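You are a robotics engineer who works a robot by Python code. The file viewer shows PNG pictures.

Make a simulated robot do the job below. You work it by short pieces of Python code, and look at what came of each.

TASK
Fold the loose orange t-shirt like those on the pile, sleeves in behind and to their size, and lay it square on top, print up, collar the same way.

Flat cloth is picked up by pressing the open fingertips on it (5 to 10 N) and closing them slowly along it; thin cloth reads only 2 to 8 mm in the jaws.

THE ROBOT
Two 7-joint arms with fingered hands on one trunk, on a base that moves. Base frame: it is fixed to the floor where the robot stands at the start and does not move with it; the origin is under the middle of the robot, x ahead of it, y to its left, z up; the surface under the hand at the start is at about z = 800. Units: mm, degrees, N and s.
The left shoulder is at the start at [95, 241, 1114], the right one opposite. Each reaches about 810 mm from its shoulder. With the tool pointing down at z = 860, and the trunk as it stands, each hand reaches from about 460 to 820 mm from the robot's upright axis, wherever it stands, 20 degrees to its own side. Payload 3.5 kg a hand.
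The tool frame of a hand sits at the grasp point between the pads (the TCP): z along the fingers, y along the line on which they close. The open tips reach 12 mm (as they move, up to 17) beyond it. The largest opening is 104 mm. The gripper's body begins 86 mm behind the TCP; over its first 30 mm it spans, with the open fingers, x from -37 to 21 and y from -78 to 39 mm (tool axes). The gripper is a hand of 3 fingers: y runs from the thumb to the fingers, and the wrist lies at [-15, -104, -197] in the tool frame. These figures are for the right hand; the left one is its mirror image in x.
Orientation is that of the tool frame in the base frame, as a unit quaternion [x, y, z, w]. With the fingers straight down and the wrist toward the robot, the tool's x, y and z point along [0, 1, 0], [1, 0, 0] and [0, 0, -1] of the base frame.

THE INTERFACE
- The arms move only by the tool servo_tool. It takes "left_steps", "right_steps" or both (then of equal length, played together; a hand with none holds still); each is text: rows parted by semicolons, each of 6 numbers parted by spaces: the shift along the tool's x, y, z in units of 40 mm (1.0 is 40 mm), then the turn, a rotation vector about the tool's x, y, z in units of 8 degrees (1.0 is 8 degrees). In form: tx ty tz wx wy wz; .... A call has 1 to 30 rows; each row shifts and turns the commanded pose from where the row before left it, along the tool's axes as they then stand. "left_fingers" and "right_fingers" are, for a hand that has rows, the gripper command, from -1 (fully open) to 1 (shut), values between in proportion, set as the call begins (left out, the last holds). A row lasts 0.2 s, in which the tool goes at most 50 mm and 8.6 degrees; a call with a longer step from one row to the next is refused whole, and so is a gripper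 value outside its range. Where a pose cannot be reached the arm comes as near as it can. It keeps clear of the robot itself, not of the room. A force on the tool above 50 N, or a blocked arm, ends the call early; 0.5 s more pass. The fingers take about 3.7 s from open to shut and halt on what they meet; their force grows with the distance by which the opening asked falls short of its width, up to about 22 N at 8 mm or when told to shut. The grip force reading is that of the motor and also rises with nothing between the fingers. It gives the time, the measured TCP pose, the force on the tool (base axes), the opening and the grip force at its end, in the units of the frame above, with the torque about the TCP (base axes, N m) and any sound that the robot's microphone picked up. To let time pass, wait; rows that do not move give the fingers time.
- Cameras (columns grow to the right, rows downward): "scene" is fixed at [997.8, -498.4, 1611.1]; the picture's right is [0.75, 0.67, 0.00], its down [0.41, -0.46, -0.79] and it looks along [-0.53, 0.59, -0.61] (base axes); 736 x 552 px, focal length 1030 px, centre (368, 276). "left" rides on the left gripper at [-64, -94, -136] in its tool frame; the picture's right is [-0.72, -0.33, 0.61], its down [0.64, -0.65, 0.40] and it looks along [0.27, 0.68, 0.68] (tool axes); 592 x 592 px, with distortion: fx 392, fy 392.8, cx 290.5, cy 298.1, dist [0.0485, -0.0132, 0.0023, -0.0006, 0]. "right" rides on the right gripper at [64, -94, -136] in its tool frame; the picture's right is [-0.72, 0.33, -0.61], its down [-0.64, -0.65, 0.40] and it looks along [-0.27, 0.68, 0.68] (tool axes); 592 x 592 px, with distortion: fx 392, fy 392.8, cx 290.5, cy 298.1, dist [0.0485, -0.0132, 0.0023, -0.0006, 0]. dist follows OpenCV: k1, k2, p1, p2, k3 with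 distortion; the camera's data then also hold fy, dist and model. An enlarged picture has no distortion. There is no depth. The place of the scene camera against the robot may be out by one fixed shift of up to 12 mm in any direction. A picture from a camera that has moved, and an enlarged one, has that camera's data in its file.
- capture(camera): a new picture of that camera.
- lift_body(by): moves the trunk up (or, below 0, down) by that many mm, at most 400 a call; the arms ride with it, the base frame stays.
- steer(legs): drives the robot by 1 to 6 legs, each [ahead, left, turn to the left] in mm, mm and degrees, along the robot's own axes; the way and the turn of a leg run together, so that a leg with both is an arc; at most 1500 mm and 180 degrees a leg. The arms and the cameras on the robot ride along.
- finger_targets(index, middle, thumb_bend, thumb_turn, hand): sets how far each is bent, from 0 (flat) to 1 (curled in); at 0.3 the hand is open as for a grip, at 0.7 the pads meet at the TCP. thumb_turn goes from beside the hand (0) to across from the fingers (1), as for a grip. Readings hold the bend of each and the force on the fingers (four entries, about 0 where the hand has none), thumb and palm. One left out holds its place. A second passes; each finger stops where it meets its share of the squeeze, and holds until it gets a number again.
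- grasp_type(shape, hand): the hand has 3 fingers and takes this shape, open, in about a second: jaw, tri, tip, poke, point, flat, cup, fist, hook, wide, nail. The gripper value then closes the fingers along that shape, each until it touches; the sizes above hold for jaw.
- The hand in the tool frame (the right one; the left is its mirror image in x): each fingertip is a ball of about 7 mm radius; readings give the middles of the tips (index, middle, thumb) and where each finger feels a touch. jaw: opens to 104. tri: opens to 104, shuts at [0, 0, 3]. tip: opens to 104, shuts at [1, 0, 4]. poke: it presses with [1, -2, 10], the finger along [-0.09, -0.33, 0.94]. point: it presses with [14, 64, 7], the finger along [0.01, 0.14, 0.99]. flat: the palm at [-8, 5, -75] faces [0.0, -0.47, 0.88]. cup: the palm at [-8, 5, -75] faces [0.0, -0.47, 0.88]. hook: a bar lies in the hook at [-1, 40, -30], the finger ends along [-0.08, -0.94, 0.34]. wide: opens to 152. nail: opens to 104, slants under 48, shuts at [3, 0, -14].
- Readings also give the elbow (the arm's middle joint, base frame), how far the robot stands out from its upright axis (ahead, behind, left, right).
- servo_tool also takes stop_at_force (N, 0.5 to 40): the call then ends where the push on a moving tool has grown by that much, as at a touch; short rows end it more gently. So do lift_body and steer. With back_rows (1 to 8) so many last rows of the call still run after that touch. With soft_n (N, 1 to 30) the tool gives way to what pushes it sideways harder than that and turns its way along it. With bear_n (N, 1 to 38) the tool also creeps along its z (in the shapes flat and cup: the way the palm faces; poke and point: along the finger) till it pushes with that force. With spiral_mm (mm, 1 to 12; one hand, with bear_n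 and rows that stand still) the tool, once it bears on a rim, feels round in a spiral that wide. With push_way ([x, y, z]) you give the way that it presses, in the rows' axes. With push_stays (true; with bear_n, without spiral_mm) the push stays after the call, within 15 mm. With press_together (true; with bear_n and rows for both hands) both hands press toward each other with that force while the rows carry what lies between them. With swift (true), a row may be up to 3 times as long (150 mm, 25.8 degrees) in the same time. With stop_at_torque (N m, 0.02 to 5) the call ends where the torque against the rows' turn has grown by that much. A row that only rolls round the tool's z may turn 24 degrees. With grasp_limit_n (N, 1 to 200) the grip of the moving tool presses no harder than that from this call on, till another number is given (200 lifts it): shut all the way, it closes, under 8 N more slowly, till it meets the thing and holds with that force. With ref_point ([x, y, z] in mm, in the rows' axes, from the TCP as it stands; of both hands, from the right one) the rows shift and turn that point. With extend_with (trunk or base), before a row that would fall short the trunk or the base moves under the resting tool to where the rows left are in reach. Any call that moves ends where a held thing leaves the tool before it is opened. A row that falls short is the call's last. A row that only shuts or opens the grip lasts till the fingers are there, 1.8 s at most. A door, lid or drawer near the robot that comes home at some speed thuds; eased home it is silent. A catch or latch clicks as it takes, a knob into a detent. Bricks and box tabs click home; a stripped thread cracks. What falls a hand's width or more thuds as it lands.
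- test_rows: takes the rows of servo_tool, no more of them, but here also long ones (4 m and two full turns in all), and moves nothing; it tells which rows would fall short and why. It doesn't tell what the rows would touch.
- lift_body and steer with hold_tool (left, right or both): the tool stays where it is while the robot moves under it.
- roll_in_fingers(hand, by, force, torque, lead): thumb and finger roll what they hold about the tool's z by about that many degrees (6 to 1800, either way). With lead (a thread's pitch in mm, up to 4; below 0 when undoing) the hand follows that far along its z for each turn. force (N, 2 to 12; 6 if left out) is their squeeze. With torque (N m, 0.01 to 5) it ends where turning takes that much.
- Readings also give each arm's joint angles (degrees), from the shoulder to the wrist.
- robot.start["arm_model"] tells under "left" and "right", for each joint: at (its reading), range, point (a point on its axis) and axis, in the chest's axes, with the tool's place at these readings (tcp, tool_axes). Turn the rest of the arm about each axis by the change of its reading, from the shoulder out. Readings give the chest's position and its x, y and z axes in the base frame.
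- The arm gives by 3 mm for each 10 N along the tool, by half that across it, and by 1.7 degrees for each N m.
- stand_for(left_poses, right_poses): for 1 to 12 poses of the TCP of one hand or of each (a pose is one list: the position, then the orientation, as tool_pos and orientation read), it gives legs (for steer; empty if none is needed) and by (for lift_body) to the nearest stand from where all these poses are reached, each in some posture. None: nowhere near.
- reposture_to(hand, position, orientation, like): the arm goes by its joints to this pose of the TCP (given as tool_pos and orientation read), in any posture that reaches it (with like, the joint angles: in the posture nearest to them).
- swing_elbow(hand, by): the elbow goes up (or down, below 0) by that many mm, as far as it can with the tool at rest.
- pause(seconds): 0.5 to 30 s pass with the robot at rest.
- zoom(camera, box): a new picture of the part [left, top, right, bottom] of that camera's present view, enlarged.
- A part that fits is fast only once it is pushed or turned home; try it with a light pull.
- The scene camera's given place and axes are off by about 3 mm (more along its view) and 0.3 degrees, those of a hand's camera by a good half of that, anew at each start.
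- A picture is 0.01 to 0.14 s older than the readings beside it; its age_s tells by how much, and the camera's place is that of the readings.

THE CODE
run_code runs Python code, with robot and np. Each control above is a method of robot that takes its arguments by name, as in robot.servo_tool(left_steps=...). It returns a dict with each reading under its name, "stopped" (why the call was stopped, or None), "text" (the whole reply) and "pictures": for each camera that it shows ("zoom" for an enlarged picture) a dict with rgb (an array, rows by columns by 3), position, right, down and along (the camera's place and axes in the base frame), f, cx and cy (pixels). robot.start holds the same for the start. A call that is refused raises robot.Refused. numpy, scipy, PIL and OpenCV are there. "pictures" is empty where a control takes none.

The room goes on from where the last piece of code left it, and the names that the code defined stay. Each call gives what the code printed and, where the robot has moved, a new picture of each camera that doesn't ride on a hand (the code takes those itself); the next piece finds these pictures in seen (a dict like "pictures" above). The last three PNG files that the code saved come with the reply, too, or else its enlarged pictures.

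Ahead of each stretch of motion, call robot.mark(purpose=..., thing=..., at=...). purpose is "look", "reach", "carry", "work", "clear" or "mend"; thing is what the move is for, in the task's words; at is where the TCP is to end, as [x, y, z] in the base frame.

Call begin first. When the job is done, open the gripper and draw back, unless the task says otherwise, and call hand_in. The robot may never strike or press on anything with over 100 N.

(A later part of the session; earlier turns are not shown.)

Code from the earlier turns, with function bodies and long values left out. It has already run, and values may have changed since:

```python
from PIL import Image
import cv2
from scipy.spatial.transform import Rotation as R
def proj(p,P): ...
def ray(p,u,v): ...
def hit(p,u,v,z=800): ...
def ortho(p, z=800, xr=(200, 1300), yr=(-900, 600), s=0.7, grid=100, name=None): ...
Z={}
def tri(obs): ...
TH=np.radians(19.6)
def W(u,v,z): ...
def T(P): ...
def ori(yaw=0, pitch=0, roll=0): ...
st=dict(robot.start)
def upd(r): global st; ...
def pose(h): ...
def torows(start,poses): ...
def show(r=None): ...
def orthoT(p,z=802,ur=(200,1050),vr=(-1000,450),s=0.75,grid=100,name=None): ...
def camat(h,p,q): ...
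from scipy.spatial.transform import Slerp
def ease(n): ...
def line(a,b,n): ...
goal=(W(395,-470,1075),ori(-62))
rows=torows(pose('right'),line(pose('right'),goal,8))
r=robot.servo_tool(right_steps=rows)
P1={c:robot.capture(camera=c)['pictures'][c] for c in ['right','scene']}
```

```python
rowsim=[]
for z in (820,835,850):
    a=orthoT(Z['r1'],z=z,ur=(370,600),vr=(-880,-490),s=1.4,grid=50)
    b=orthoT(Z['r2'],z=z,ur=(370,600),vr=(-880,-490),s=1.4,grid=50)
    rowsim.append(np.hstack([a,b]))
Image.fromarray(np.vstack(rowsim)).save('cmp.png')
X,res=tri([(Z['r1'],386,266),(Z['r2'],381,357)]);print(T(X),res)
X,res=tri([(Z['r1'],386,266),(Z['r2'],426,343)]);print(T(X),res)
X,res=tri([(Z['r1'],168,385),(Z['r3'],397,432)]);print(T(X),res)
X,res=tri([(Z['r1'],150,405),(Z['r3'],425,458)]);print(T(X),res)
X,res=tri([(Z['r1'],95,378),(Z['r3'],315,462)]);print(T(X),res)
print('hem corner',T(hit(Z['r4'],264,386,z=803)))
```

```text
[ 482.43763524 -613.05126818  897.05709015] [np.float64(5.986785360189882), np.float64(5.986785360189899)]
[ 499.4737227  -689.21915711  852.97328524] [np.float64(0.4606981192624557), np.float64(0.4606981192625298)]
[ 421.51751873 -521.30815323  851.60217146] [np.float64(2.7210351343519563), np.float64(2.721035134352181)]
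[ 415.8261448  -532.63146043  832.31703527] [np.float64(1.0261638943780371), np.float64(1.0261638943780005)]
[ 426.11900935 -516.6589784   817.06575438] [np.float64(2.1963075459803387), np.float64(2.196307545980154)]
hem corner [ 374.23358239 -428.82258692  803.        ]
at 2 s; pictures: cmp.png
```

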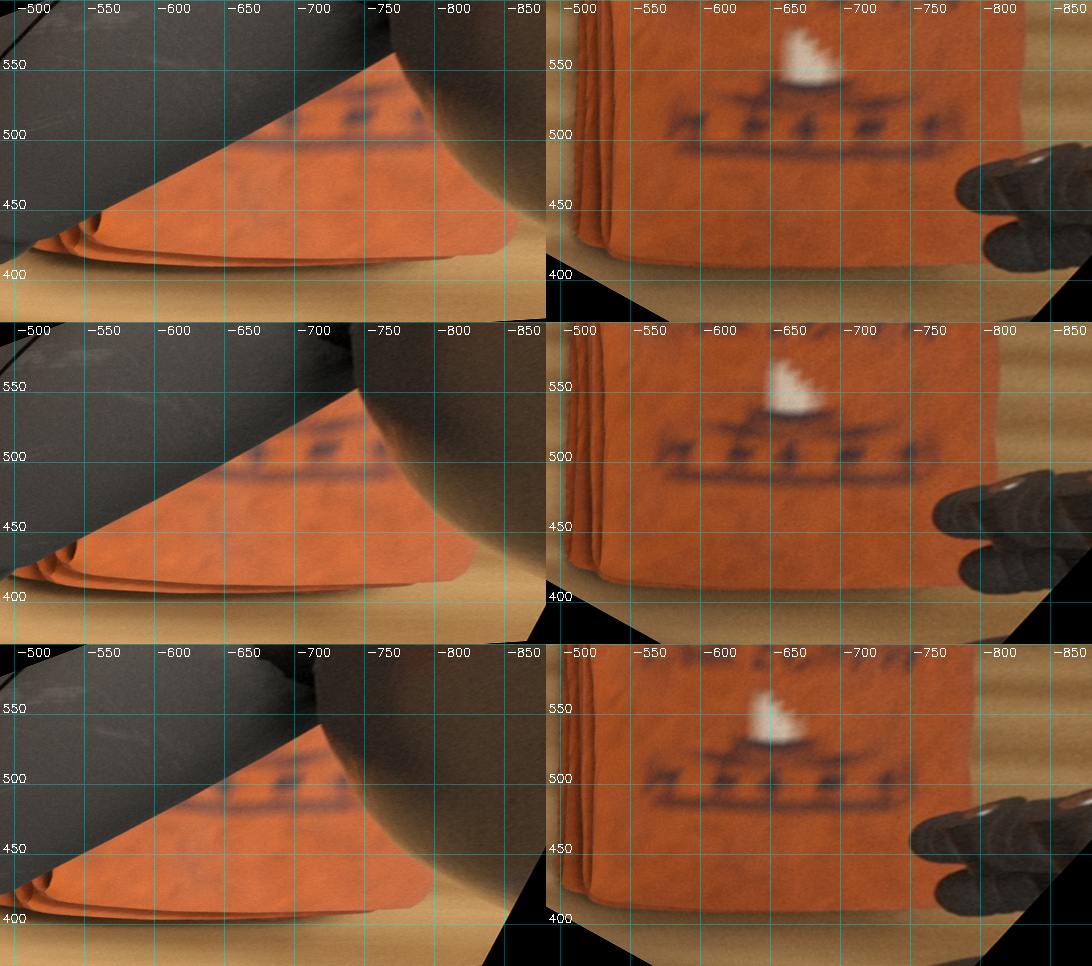

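```python
def virt(base,ps):
    # poses as they would be from table-frame stand base=(u,v,yaw), re-expressed for the present stand
    b=st['robot x, y, heading'];pb=W(base[0],base[1],0);rb=R.from_euler('z',base[2]+np.degrees(TH),degrees=True)
    rn=R.from_euler('z',b[2],degrees=True);pn=np.array([b[0],b[1],0]);d=rn*rb.inv()
    return [(pn+d.apply(p-pb),d*q) for p,q in ps]
def vtest(base,Lk,Rk):
    out=robot.test_rows(left_steps=torows(pose('left'),virt(base,Lk)),right_steps=torows(pose('right'),virt(base,Rk)))
    print(base,out['text'])
def both(seq,vl=210,vr=-407):
    return [(W(u,vl,z),ori(0,p)) for u,z,p in seq],[(W(u,vr,z),ori(0,p)) for u,z,p in seq]
seq=[(486,900,0),(486,812,0),(520,950,0),(616,1050,0),(480,920,15),(383,820,25),(360,880,25),(626,880,0),(626,815,0),(560,960,0),(420,1040,0),(540,930,-10),(600,820,-20),(600,820,-30),(600,820,-40)]
for ub in (0,-40,-80):
    vtest((ub,-98,0),*both(seq))
```

```text
(0, -98, 0) left hand would fall short: row 6, 7, 8 (row 6: joint 4 at its end (1 is at the shoulder); short by 117.0 mm and 9.0 degrees; another posture of the arm reaches the last pose; with extend_with the robot looks for a place from which the rows are in reach)
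right hand would fall short: row 6, 7, 8 (row 6: joint 4 at its end (1 is at the shoulder); short by 121.0 mm and 9.0 degrees; another posture of the arm reaches the last pose; with extend_with the robot looks for a place from which the rows are in reach)
left fingertips at the last pose, as now bent (base frame): [[642.0, 304.0, 780.0], [642.0, 321.0, 779.0], [553.0, 310.0, 856.0]]
right fingertips at the last pose, as now bent (base frame): [[640.0, -302.0, 780.0], [640.0, -319.0, 779.0], [552.0, -308.0, 857.0]]
(-40, -98, 0) left hand would fall short: row 7, 8, 15 (row 7: joint 4 at its end (1 is at the shoulder); short by 65.0 mm and 0.0 degrees; the last pose is in reach with the trunk moved by -150.0 mm; with extend_with the robot looks for a place from which the rows are in reach)
right hand would fall short: row 6, 7, 8, 15 (row 6: joint 4 at its end (1 is at the shoulder); short by 35.0 mm and 3.0 degrees; the last pose is in reach with the trunk moved by -150.0 mm; with extend_with the robot looks for a place from which the rows are in reach)
left fingertips at the last pose, as now bent (base frame): [[682.0, 304.0, 780.0], [682.0, 321.0, 779.0], [593.0, 310.0, 856.0]]
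right fingertips at the last pose, as now bent (base frame): [[680.0, -302.0, 780.0], [680.0, -319.0, 779.0], [592.0, -308.0, 856.0]]
(-80, -98, 0) left hand would fall short: row 7, 14, 15 (row 7: joint 4 at its end (1 is at the shoulder); short by 31.0 mm and 0.0 degrees; the last pose is in reach with the trunk moved by -150.0 mm; with extend_with the robot looks for a place from which the rows are in reach)
right hand would fall short: row 7, 14, 15 (row 7: joint 4 at its end (1 is at the shoulder); short by 34.0 mm and 0.0 degrees; the last pose is in reach with the trunk moved by -150.0 mm; with extend_with the robot looks for a place from which the rows are in reach)
left fingertips at the last pose, as now bent (base frame): [[722.0, 304.0, 780.0], [722.0, 321.0, 779.0], [633.0, 310.0, 856.0]]
right fingertips at the last pose, as now bent (base frame): [[720.0, -302.0, 780.0], [720.0, -319.0, 779.0], [632.0, -308.0, 856.0]]
at 2 s; pictures: scene
```

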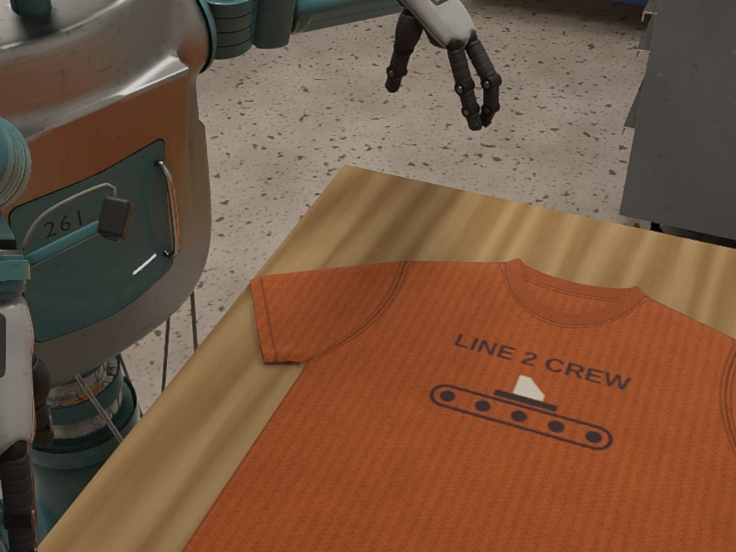

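```python
def leg_to(u,v,yaw):
    b=st['robot x, y, heading'];d=W(u,v,0)[:2]-np.array(b[:2]);th=np.radians(yaw+np.degrees(TH)-b[2])
    a=-np.radians(b[2])-th/2;k=1 if abs(th)<1e-6 else th/(2*np.sin(th/2))
    d=np.array([[np.cos(a),-np.sin(a)],[np.sin(a),np.cos(a)]])@d*k
    return [round(float(d[0]),1),round(float(d[1]),1),round(float(np.degrees(th)),1)]
lg=leg_to(-70,-98,0);print(lg)
robot.mark(purpose='reach',thing='the loose orange t-shirt',at=W(460,-408,1075).round(0).tolist())
r=robot.steer(legs=[lg]);show(r)
def snap(tag,cams=('left','right'),save=True):
    o={c:robot.capture(camera=c)['pictures'][c] for c in cams}
    if save: Image.fromarray(np.hstack([o[c]['rgb'] for c in cams if c!='scene'])).save(f'{tag}.png')
    return o
P2=snap('p2')
a=orthoT(P2['left'],z=803,ur=(250,1000),vr=(-500,350),s=0.7);b=orthoT(P2['right'],z=803,ur=(250,1000),vr=(-900,-50),s=0.7)
Image.fromarray(np.hstack([a,b])).save('o2.png')
```

```text
[-52.4, -111.8, 19.7]
t 3.9 stopped: None
left uvz [ 314.6  191.2 1077.1] ypr [-0.3 -0.   0. ] F(uvz) [-0.2 -0.   0.4] w 103.7 g 0.0 q [87.9, 71.3, -29.4, 140.0, 89.0, -108.1, 60.4] elb [ 139.  423. 1112.]
right uvz [ 457.9 -410.  1074.7] ypr [-42.4   0.1   0.2] F(uvz) [ 0.1 -0.1 -0.2] w 103.7 g 0.0 q [127.2, 53.6, -91.0, 109.8, 72.6, -106.5, 90.7] elb [ 205. -565. 1200.]
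base [-71.8 -94.5] -0.4 chest [   4.  -98. 1119.] out [590.0, 240.0, 590.0, 530.0] [-213.0, 541.0]
at 4 s; pictures: scene, p2.png, o2.png
```

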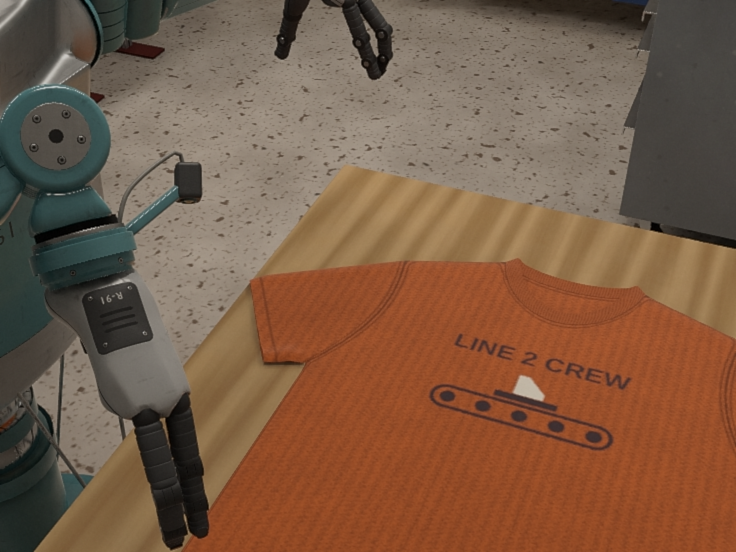

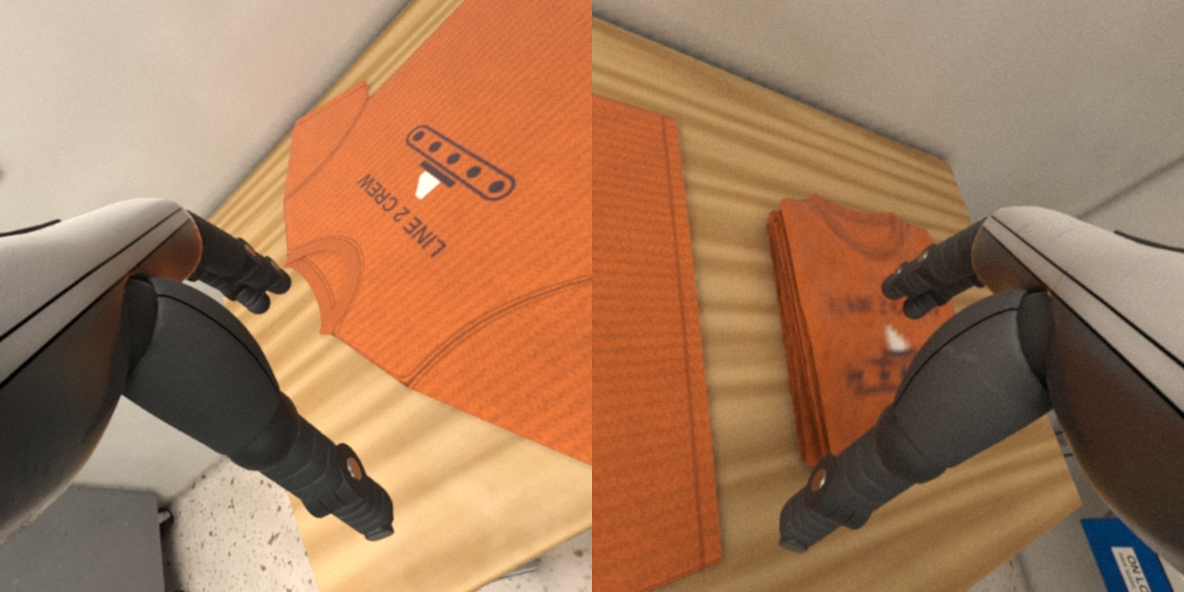

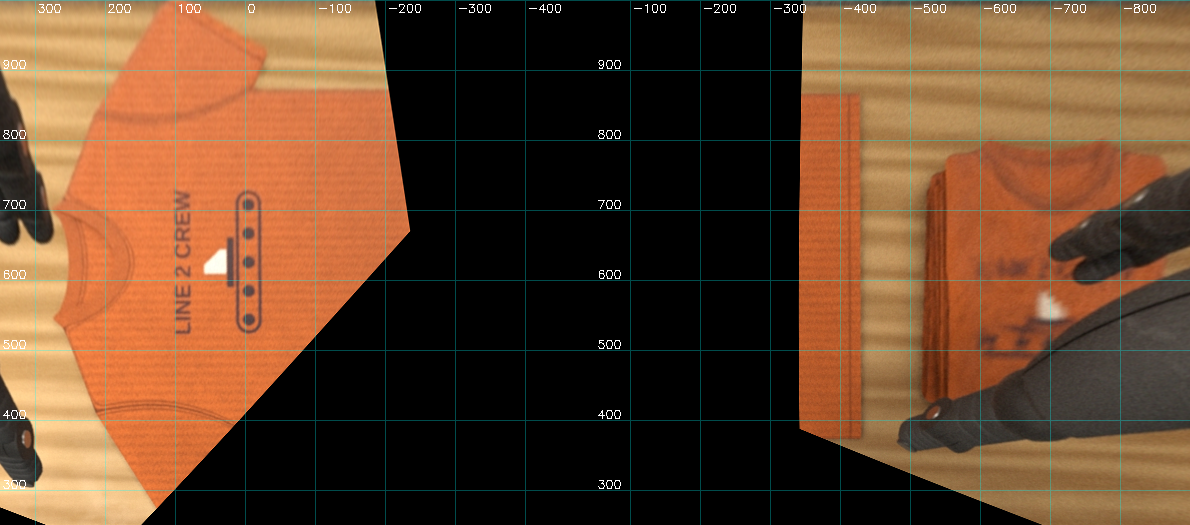

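```python
from scipy.interpolate import CubicSpline, PchipInterpolator
from scipy.spatial.transform import RotationSpline
def path(start,keys,n,e=0.6,w=None):
    # smooth path through key poses, n rows
    ks=[start]+list(keys);P=np.array([k[0] for k in ks]);Q=R.concatenate([k[1] for k in ks])
    if w is None:
        w=[max(np.linalg.norm(P[i+1]-P[i]),np.degrees((Q[i].inv()*Q[i+1]).magnitude())*5,1e-3) for i in range(len(ks)-1)]
    s=np.r_[0,np.cumsum(w)];s=s/s[-1]
    f=PchipInterpolator(s,T(P));g=Slerp(s,Q)
    t=np.arange(1,n+1)/n;t=np.clip((1-e)*t+e*(0.5-0.5*np.cos(np.pi*t)),0,1)
    return [(W(*f(a)),g(a)) for a in t]
def go2(Lk,Rk,n,test=True,run=True,w=None,e=0.6,**kw):
    a={}
    if Lk is not None:a['left_steps']=torows(pose('left'),path(pose('left'),Lk,n,e,w))
    if Rk is not None:a['right_steps']=torows(pose('right'),path(pose('right'),Rk,n,e,w))
    if test:
        t=robot.test_rows(**a)['text']
        if 'short' in t or not run:
            print(t);return None
    r=robot.servo_tool(**a,**kw);show(r);return r
def still(n): return '; '.join(['0 0 0 0 0 0']*n)
def gv(w): return float(np.clip(1-2*w/104,-1,1))
robot.mark(purpose='reach',thing='the loose orange t-shirt, near fold line at shoulder and hem',at=W(484,212,828).round(0).tolist())
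r=go2([(W(474,210,900),ori()),(W(484,212,828),ori())],[(W(482,-405,900),ori(-4)),(W(484,-405,828),ori())],12,left_fingers=gv(62),right_fingers=gv(62))
print(st['left_fingertips'],st['right_fingertips'])
P3=snap('p3')
```

```text
t 6.8 stopped: None
left uvz [483.2 212.4 827.6] ypr [ 0.2 -0.2  0. ] F(uvz) [-0.1  0.3  1. ] w 60.9 g 0.1 q [58.1, 61.3, -52.7, 111.1, 44.7, -67.8, 47.0] elb [ 156.  396. 1013.]
right uvz [ 483.8 -405.3  828. ] ypr [ 0.1  0.  -0.3] F(uvz) [0.  0.1 0. ] w 60.5 g 0.1 q [98.7, 64.2, -103.3, 111.0, 49.0, -53.7, 62.5] elb [ 177. -599. 1099.]
base [-72.  -94.8] -0.4 chest [   4.  -98. 1119.] out [620.0, 240.0, 570.0, 570.0] [-213.0, 541.0]
[[-5.7, 37.5, 4.7], [11.6, 38.3, 4.3], [-0.1, -39.0, 2.5]] [[6.1, 37.1, 4.2], [-11.9, 38.2, 3.3], [0.4, -38.1, 3.5]]
at 7 s; pictures: scene, p3.png
```

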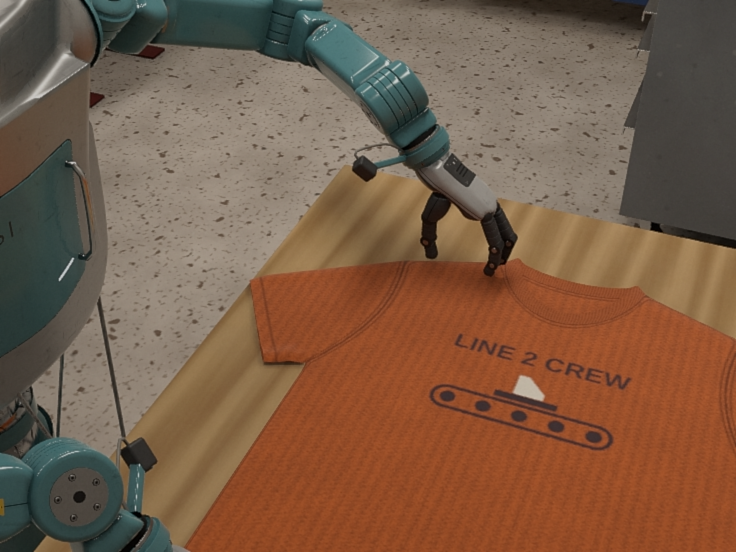

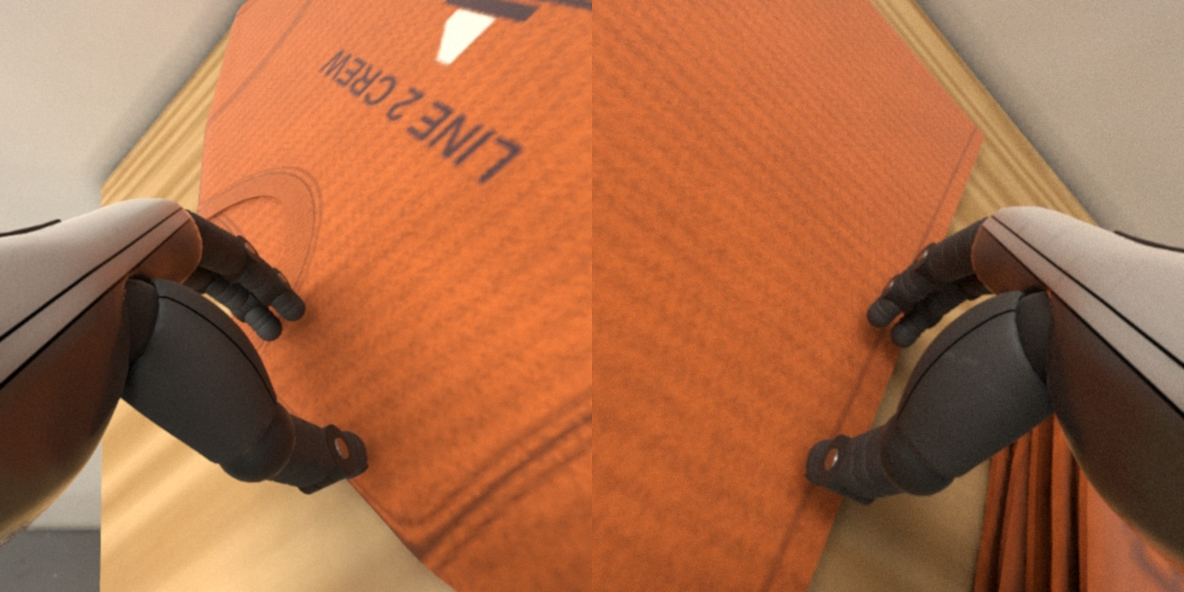

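```python
robot.mark(purpose='reach',thing='the loose orange t-shirt, pinch the near fold line',at=W(484,212,813).round(0).tolist())
r=robot.servo_tool(left_steps=still(6),right_steps=still(6),bear_n=7);show(r);print(r['text'])
```

```text
t 8.6 stopped: None
left uvz [483.4 212.6 813.3] ypr [ 0.2  0.2 -0. ] F(uvz) [-0.5 -0.   2.7] w 60.9 g 0.1 q [56.5, 60.8, -53.2, 110.2, 42.9, -65.9, 47.5] elb [ 154.  394. 1008.]
right uvz [ 484.5 -405.2  812.4] ypr [ 0.1  0.2 -0.3] F(uvz) [-0.5 -0.5  4.1] w 60.9 g 0.0 q [96.3, 63.5, -103.5, 109.8, 46.4, -52.2, 64.0] elb [ 180. -597. 1092.]
base [-72.  -94.8] -0.4 chest [   4.  -98. 1119.] out [630.0, 240.0, 570.0, 570.0] [-213.0, 541.0]
time_s: 8.6
left_tool_pos: [384.1, 362.4, 813.3]
left_orientation: [0.575, 0.818, 0.001, 0.001]
left_force: [-0.5, -0.2, 2.7]
left_mean force: [-0.06, -0.02, 0.86]
left_ft_torque: [0.12, -0.08, 0.07]
left_grip_width: 60.9
left_grasp_force: 0.1
left_shape: jaw
left_bend: [0.46, 0.46, 0.47, 1.0]
left_finger forces: [0.0, 0.1, 0.0, 0.0, 0.1, 0.0]
left_fingertips: [[-5.7, 37.5, 4.7], [11.6, 38.3, 4.3], [-0.1, -39.0, 2.5]]
left_joint angles: [56.5, 60.8, -53.2, 110.2, 42.9, -65.9, 47.5]
left_elbow: [13.0, 423.0, 1008.0]
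right_tool_pos: [592.4, -219.2, 812.4]
right_orientation: [0.576, 0.818, 0.0, 0.003]
right_force: [-0.3, -0.6, 4.1]
right_mean force: [0.21, -0.03, 1.16]
right_ft_torque: [-0.01, 0.0, 0.01]
right_grip_width: 60.9
right_grasp_force: 0.0
right_shape: jaw
right_bend: [0.46, 0.47, 0.47, 1.0]
right_finger forces: [0.1, 0.0, 0.0, 0.0, 0.0, 0.1]
right_fingertips: [[6.1, 37.1, 4.2], [-11.9, 38.2, 3.3], [0.4, -38.1, 3.5]]
right_joint angles: [96.3, 63.5, -103.5, 109.8, 46.4, -52.2, 64.0]
right_elbow: [370.0, -502.0, 1092.0]
left joints allow a turn about the tool's z of: [180.0, -140.0]
right joints allow a turn about the tool's z of: [140.0, -30.0]
trunk travel left (down, up): [-213.0, 541.0]
robot x, y, heading: [-36.0, -113.5, 19.2]
stands out: [630.0, 240.0, 570.0, 570.0]
chest position: [36.3, -91.4, 1119.0]
chest axes: [[0.9226, 0.3255, -0.2071], [-0.3327, 0.943, 0.0], [0.1953, 0.069, 0.9783]]
at 9 s; pictures: scene
```

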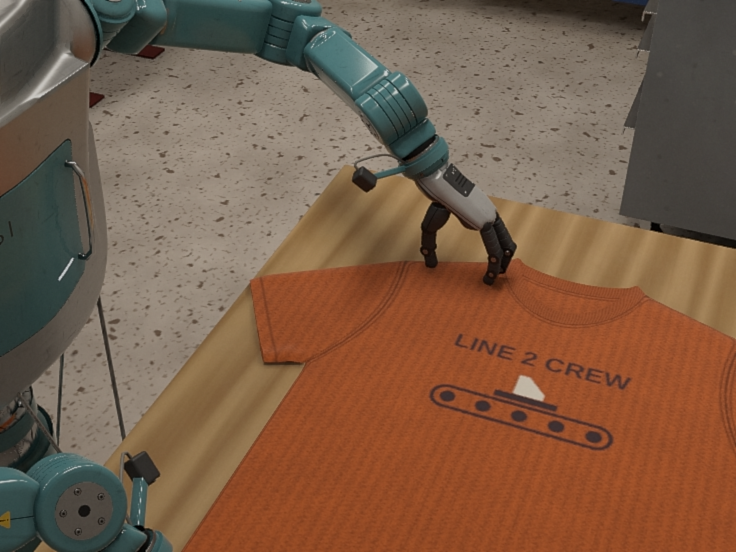

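```python
r=robot.servo_tool(left_steps=still(4),right_steps=still(4),bear_n=7);show(r);print(st['left_finger forces'],st['right_finger forces'])
r=robot.servo_tool(left_steps=still(13),right_steps=still(13),bear_n=7,left_fingers=1,right_fingers=1);show(r)
print(st['left_finger forces'],st['right_finger forces'],st['left_fingertips'],st['right_fingertips'])
P4=snap('p4')
z=robot.zoom(camera='scene',box=[340,170,580,350])
```

```text
t 9.9 stopped: None
left uvz [483.8 212.5 812.8] ypr [ 0.2  0.3 -0.1] F(uvz) [-1.1  0.5  7.2] w 61.5 g 0.0 q [56.3, 60.8, -53.2, 110.1, 42.5, -65.6, 47.6] elb [ 154.  394. 1007.]
right uvz [ 484.4 -405.1  812.5] ypr [ 0.2  0.2 -0.3] F(uvz) [ 0.1 -0.7  8. ] w 61.9 g 4.7 q [96.3, 63.5, -103.4, 109.8, 46.4, -52.1, 63.9] elb [ 180. -597. 1092.]
base [-72.  -94.8] -0.4 chest [   3.  -98. 1119.] out [620.0, 240.0, 570.0, 570.0] [-213.0, 541.0]
[0.0, 0.1, 0.0, 0.0, 0.1, 0.0] [0.1, 0.1, 0.0, 0.0, 0.1, 0.1]
t 15.6 stopped: None
left uvz [483.3 211.3 813.5] ypr [ 0.2  0.1 -0.1] F(uvz) [-1.  -0.7  7. ] w 0.0 g 21.9 q [56.4, 60.7, -53.1, 110.1, 42.9, -65.9, 47.4] elb [ 155.  394. 1007.]
right uvz [ 484.7 -405.5  812.8] ypr [ 0.1  0.4 -0.3] F(uvz) [ 1.5 -1.4  7. ] w 6.1 g 21.9 q [96.1, 63.6, -103.2, 109.9, 46.2, -52.2, 64.1] elb [ 180. -597. 1092.]
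base [-72.  -94.8] -0.4 chest [   3.  -99. 1119.] out [610.0, 240.0, 570.0, 570.0] [-213.0, 541.0]
[0.0, 0.1, 0.1, 0.1, 0.0, 0.0] [0.0, 0.0, 0.0, 0.0, 0.0, 0.1] [[-5.9, 3.2, 4.7], [12.0, 3.7, 4.4], [0.3, -12.3, 4.5]] [[9.3, 9.2, 4.2], [-10.4, 8.2, 2.6], [3.7, -5.9, 0.8]]
at 16 s; pictures: scene, p4.png
```

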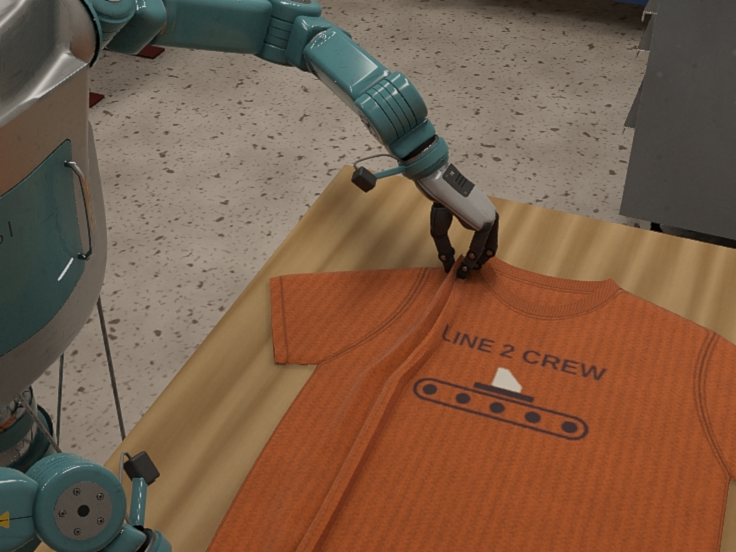

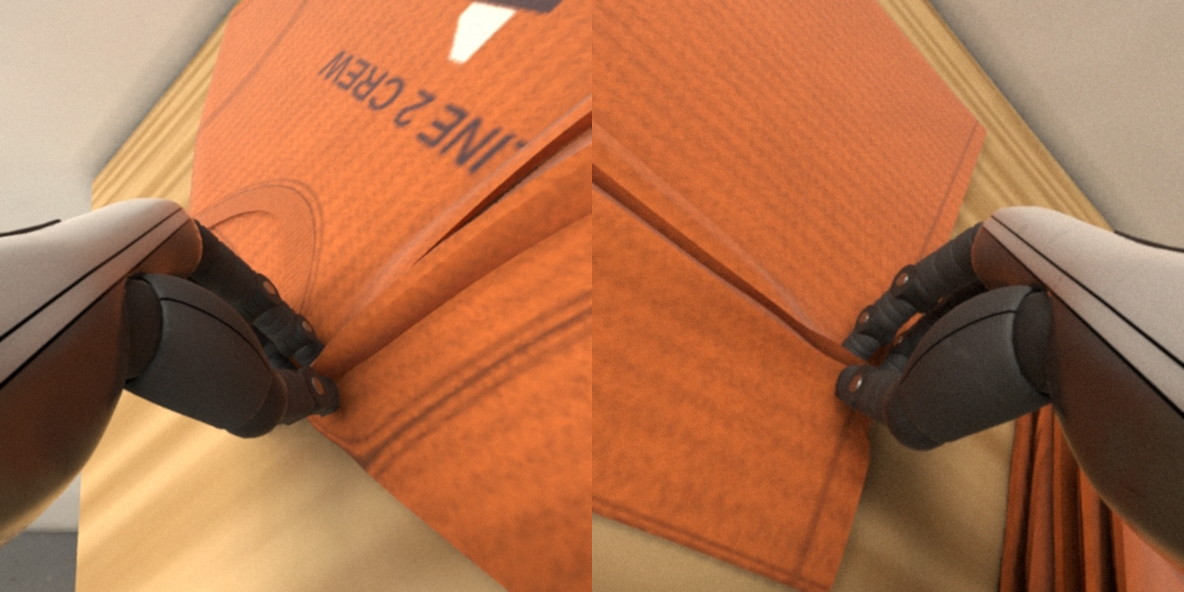

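```python
z=robot.zoom(camera='scene',box=[390,220,530,325])
z=robot.zoom(camera='left',box=[240,290,400,450])
z=robot.zoom(camera='right',box=[180,280,340,440])
```

```text
at 16 s; pictures: 044_zoom.png, 045_zoom.png, 046_zoom.png
```

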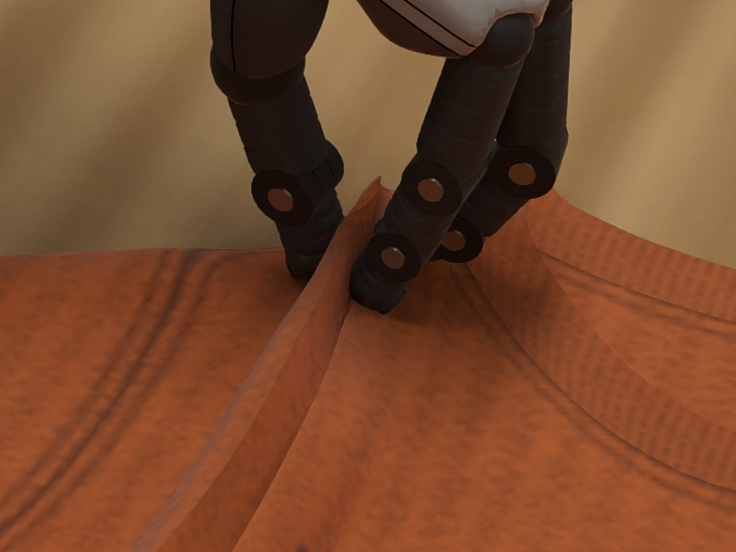

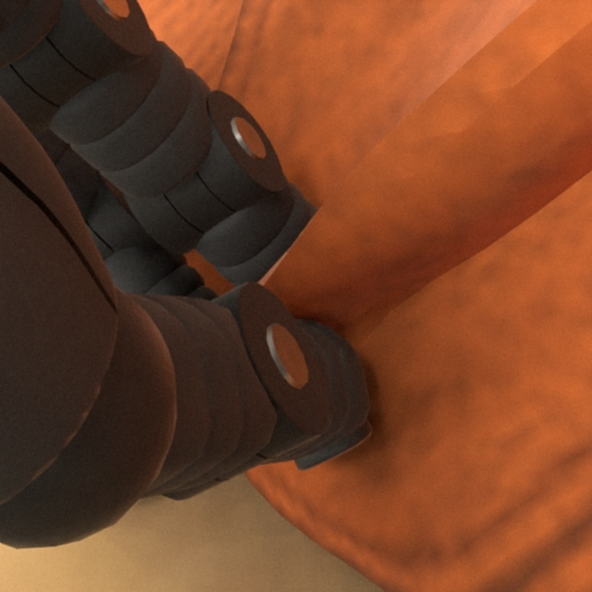

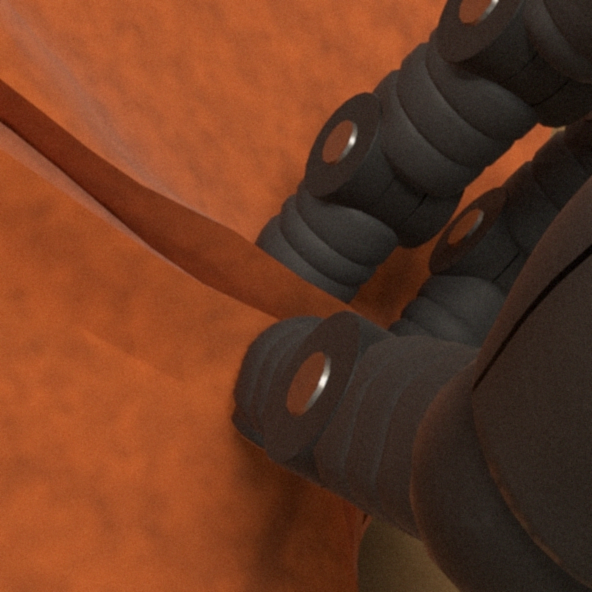

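```python
robot.mark(purpose='work',thing='fold the near side and sleeve of the t-shirt in behind',at=W(620,214,1050).round(0).tolist())
seq=[(494,895,0),(545,990,0),(620,1050,0)]
r=go2(*both(seq,214,-408),14)
P5=snap('p5')
```

```text
t 18.7 stopped: None
left uvz [ 620.5  214.1 1045.3] ypr [-0.3 -0.2  0. ] F(uvz) [ 0.1 -1.  -0.6] w 0.0 g 22.5 q [95.7, 35.7, -48.6, 66.7, 54.4, -87.1, 19.1] elb [ 283.  299. 1106.]
right uvz [ 621.  -408.7 1044.4] ypr [ 0.2 -0.4  0.3] F(uvz) [ 0.1  0.5 -0.8] w 5.4 g 22.0 q [117.0, 41.0, -91.3, 66.0, 81.4, -69.1, 26.6] elb [ 260. -516. 1179.]
base [-72.  -94.8] -0.4 chest [   4.  -98. 1120.] out [740.0, 240.0, 470.0, 480.0] [-213.0, 541.0]
at 19 s; pictures: scene, p5.png
```

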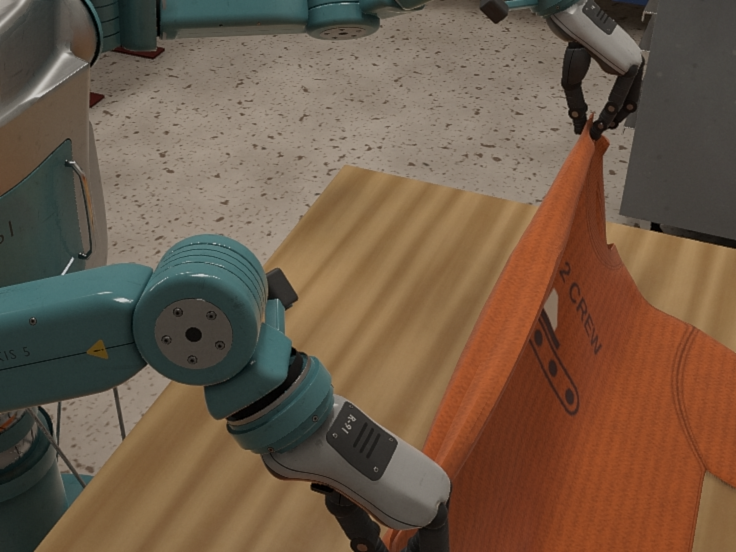

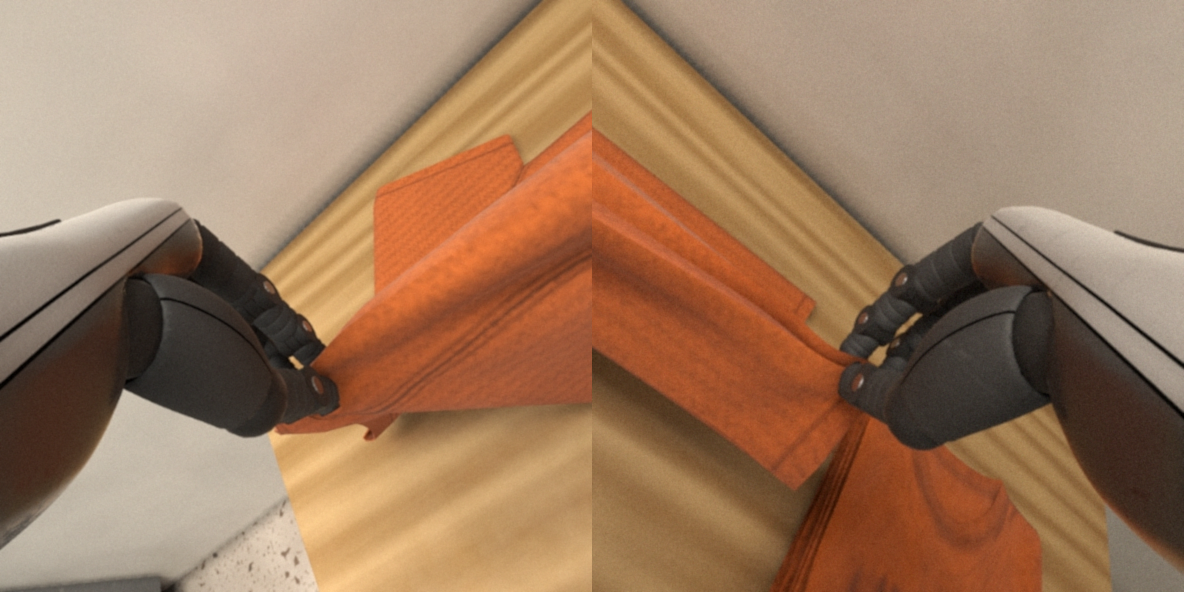

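```python
def hitp(p,u,v,axis,val):
    d=T(ray(p,u,v));o=T(p['position']);return o+d*(val-o[axis])/d[axis]
print('flap corner hem',hitp(P5['right'],203,489,1,-429).round(0), hitp(P5['right'],203,489,1,-420).round(0))
print('flap edge left in right pic',[hitp(P5['right'],0,349,0,u).round(0) for u in (590,600,620)])
print('far hem corner',T(hit(P5['right'],224,302,803)).round(0))
print('far armpit',T(hit(P5['left'],524,166,803)).round(0),'sleeve',T(hit(P5['left'],508,135,803)).round(0),T(hit(P5['left'],378,188,803)).round(0))
print('sleeve top edge',[hitp(P5['left'],591,403,0,u).round(0) for u in (590,600,620)])
S5=robot.capture(camera='scene')['pictures']['scene']
print('scene far side',T(hit(S5,707,472,803)).round(0),T(hit(S5,695,551,803)).round(0))
z=robot.zoom(camera='scene',box=[380,90,736,552])
z=robot.zoom(camera='left',box=[250,180,592,522])
z=robot.zoom(camera='right',box=[0,150,360,510])
```

```text
flap corner hem [ 588. -429.  976.] [ 581. -420.  998.]
flap edge left in right pic [array([ 590., -315.,  978.]), array([ 600., -310.,  946.]), array([ 620., -300.,  881.])]
far hem corner [ 825. -416.  803.]
far armpit [821.  -2. 803.] sleeve [869. -22. 803.] [952. 112. 803.]
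sleeve top edge [array([590., 126., 886.]), array([600., 123., 840.]), array([620., 115., 748.])]
scene far side [825.  -8. 803.] [ 828. -114.  803.]
at 20 s; pictures: 053_zoom.png, 054_zoom.png, 055_zoom.png
```

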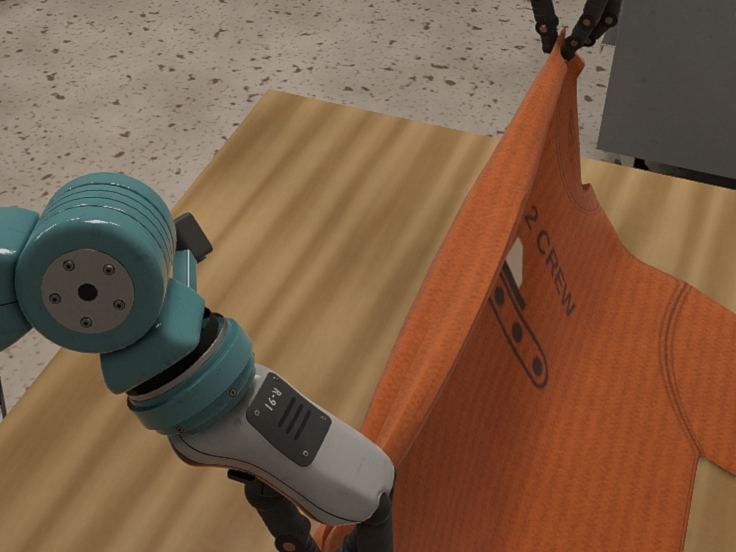

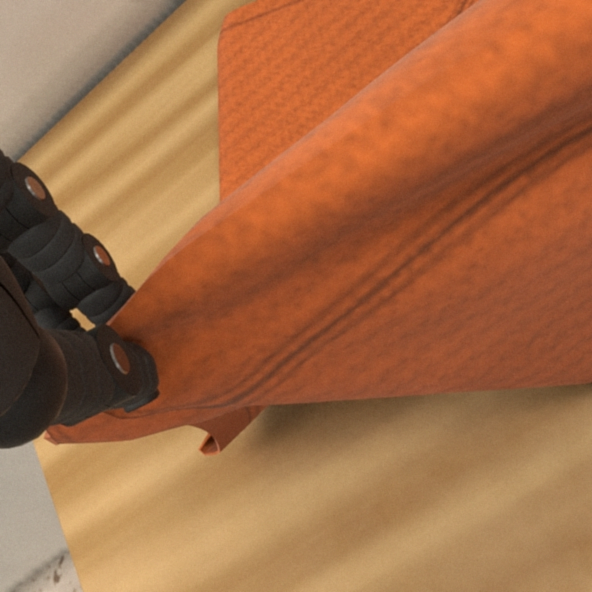

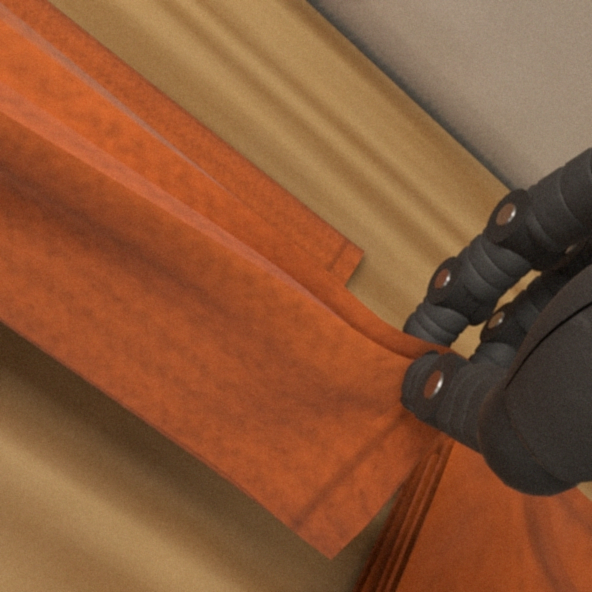

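```python
seq=[(600,1003,4),(550,945,14),(505,897,25),(465,868,28)]
Lk,Rk=both(seq,216,-411)
robot.mark(purpose='work',thing='fold the near side and sleeve of the t-shirt in behind',at=Lk[-1][0].round(0).tolist())
r=go2(Lk,Rk,13,e=0.4)
P6=snap('p6')
```

```text
t 22.8 stopped: None
left uvz [465.3 215.8 867.6] ypr [ 0.1 27.7 -0. ] F(uvz) [-0.7  0.2  0.8] w 0.0 g 22.2 q [35.8, 74.4, -44.4, 130.3, 4.2, -52.3, 76.4] elb [  84.  427. 1030.]
right uvz [ 465.1 -411.   868.1] ypr [-0.5 27.8  0.2] F(uvz) [0.8 0.8 0.4] w 0.0 g 21.9 q [85.5, 77.7, -99.2, 130.3, -0.5, -52.7, 92.5] elb [ 110. -628. 1083.]
base [-72.  -94.8] -0.4 chest [   5.  -98. 1118.] out [560.0, 240.0, 600.0, 600.0] [-213.0, 541.0]
at 23 s; pictures: scene, p6.png
```

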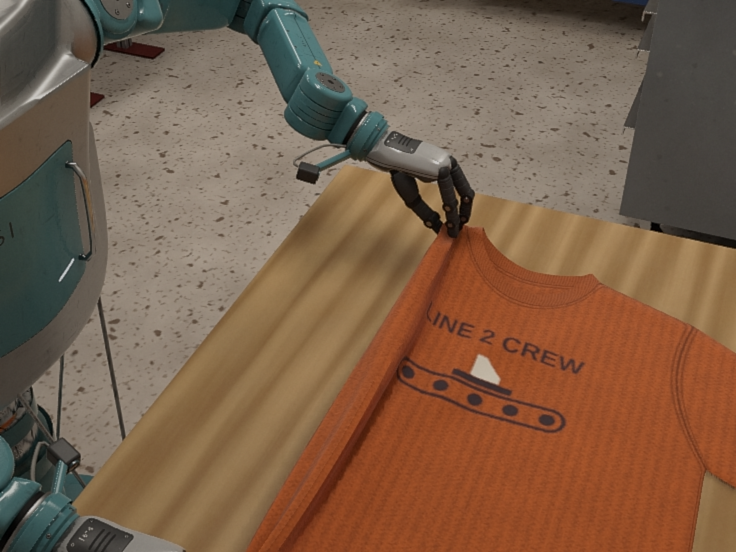

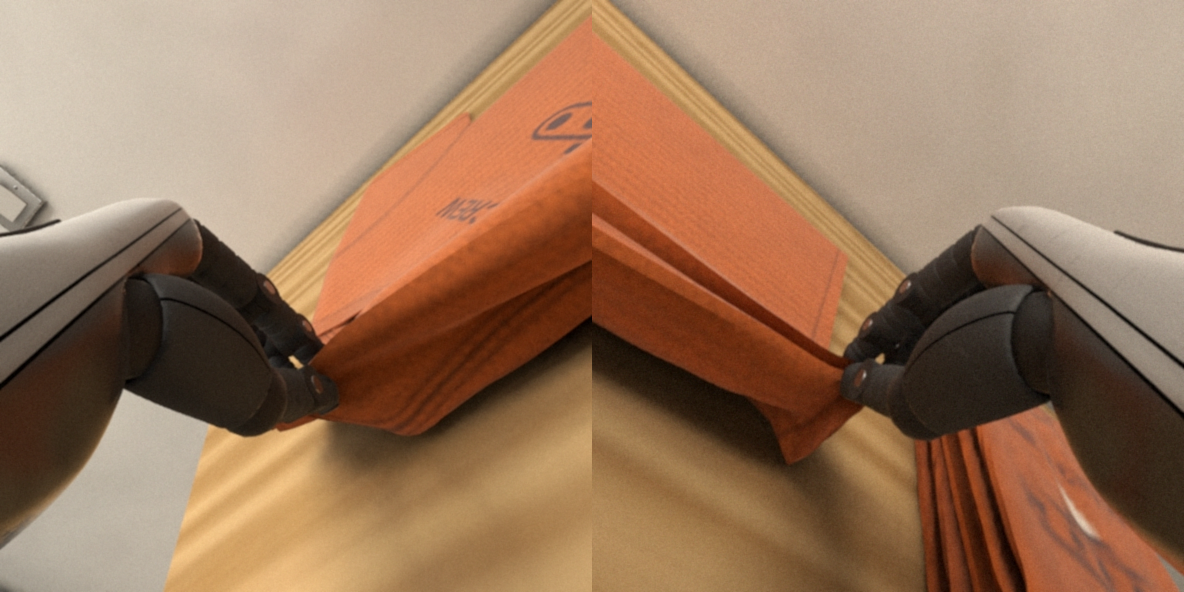

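```python
print('hem flap corner',T(hit(P6['right'],197,464,802)).round(0))
z=robot.zoom(camera='right',box=[0,200,330,530])
z=robot.zoom(camera='left',box=[262,160,592,490])
```

```text
hem flap corner [ 468. -419.  802.]
at 25 s; pictures: 061_zoom.png, 062_zoom.png
```

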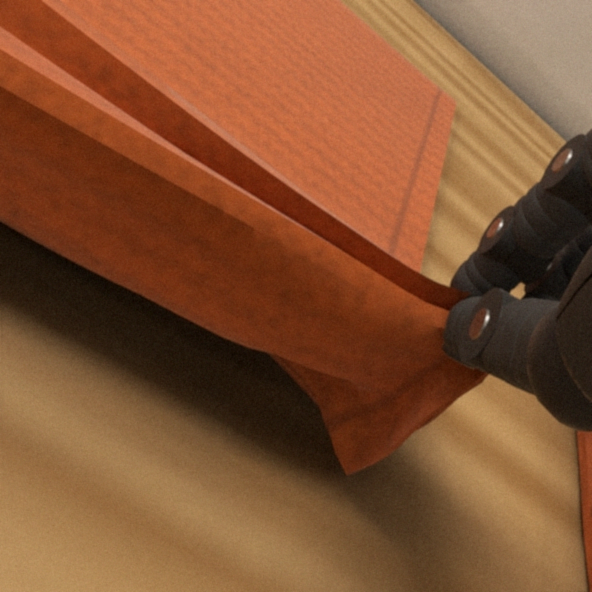

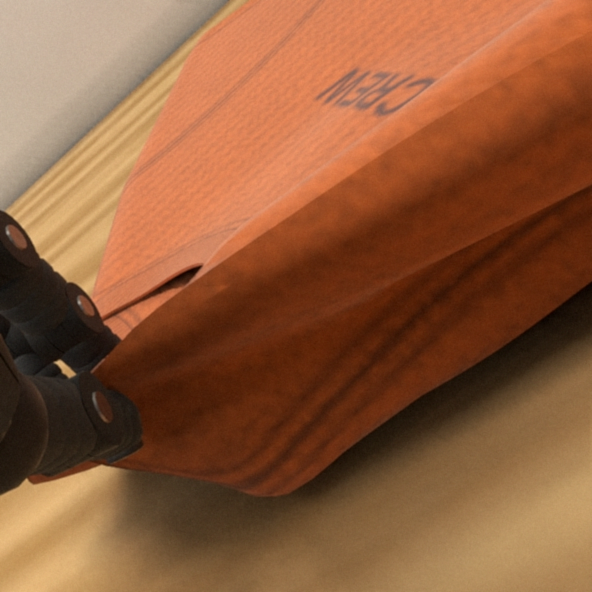

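```python
seq=[(428,852,28),(402,833,27),(388,820,25)]
Lk,Rk=both(seq,216,-411)
robot.mark(purpose='work',thing='fold the near side and sleeve of the t-shirt in behind',at=Lk[-1][0].round(0).tolist())
r=go2(Lk,Rk,7,e=0.4)
P7=snap('p7')
S7=robot.capture(camera='scene')['pictures']['scene']
orthoT(S7,z=806,ur=(200,950),vr=(-400,400),s=1.0,grid=50,name='o7.png');
```

```text
t 26.6 stopped: None
left uvz [388.3 216.2 819.6] ypr [-0.2 25.3  0.4] F(uvz) [0.4 0.9 1.9] w 0.0 g 21.9 q [20.3, 82.6, -47.3, 138.4, -14.5, -53.9, 93.3] elb [  53.  439. 1058.]
right uvz [ 388.5 -410.9  820.8] ypr [ 0.3 25.5 -0.5] F(uvz) [1.1 0.8 2. ] w 0.0 g 21.8 q [74.4, 83.6, -103.6, 138.5, -16.5, -56.2, 100.4] elb [  74. -636. 1079.]
base [-72.  -94.8] -0.4 chest [   4.  -98. 1118.] out [490.0, 240.0, 600.0, 600.0] [-213.0, 541.0]
at 27 s; pictures: scene, p7.png, o7.png
```

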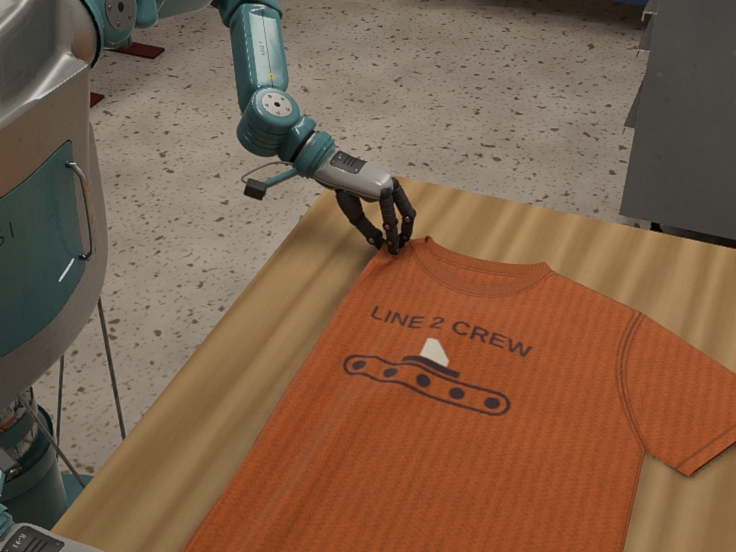

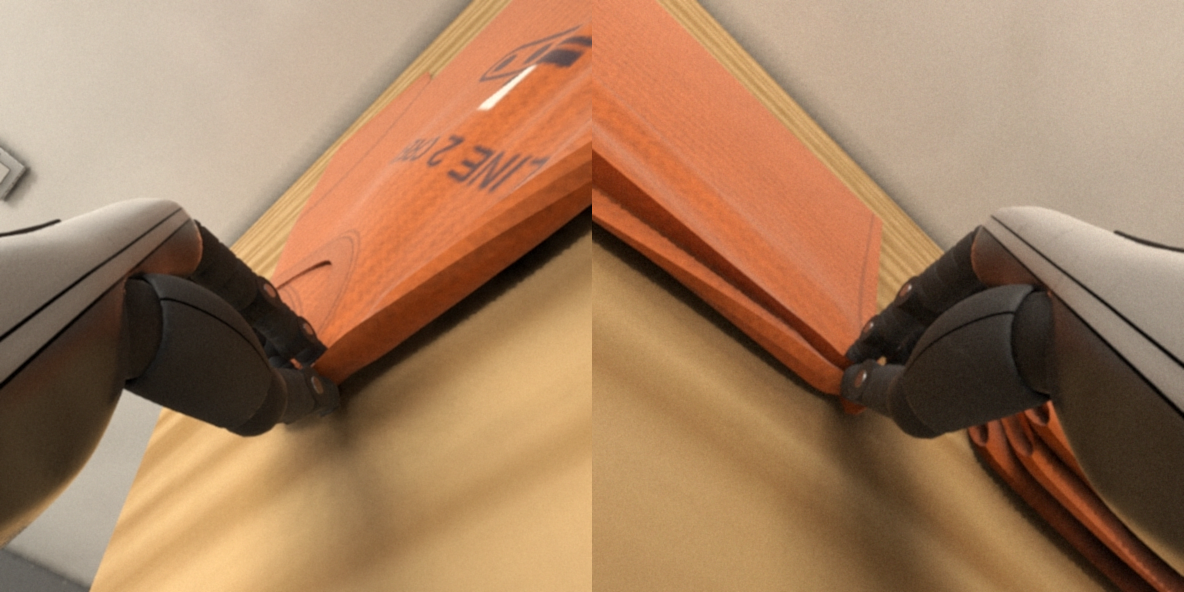

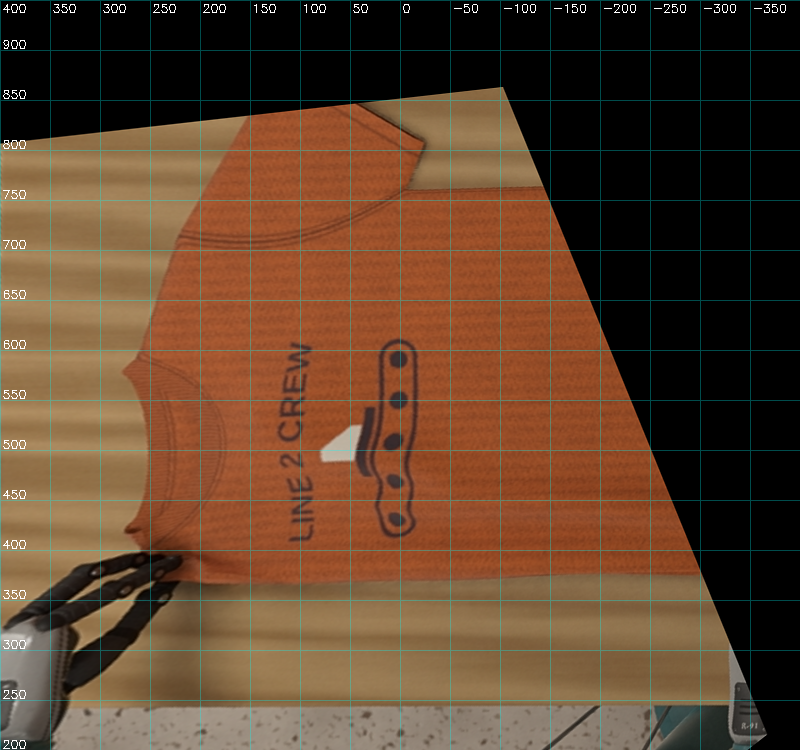

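```python
Z['s7']=robot.zoom(camera='scene',box=[290,220,610,460])['pictures']['zoom']
Z['l7']=robot.zoom(camera='left',box=[262,20,592,350])['pictures']['zoom']
im=orthoT(Z['s7'],z=803,ur=(340,700),vr=(-150,300),s=2,grid=0)
g=im[...,0].astype(np.float32);g=cv2.GaussianBlur(g,(0,0),4);m=np.median(g[g>100])
Image.fromarray(np.clip((g-m)*8+128,0,255).astype(np.uint8)).save('shade.png')
```

```text
at 27 s; pictures: shade.png
```

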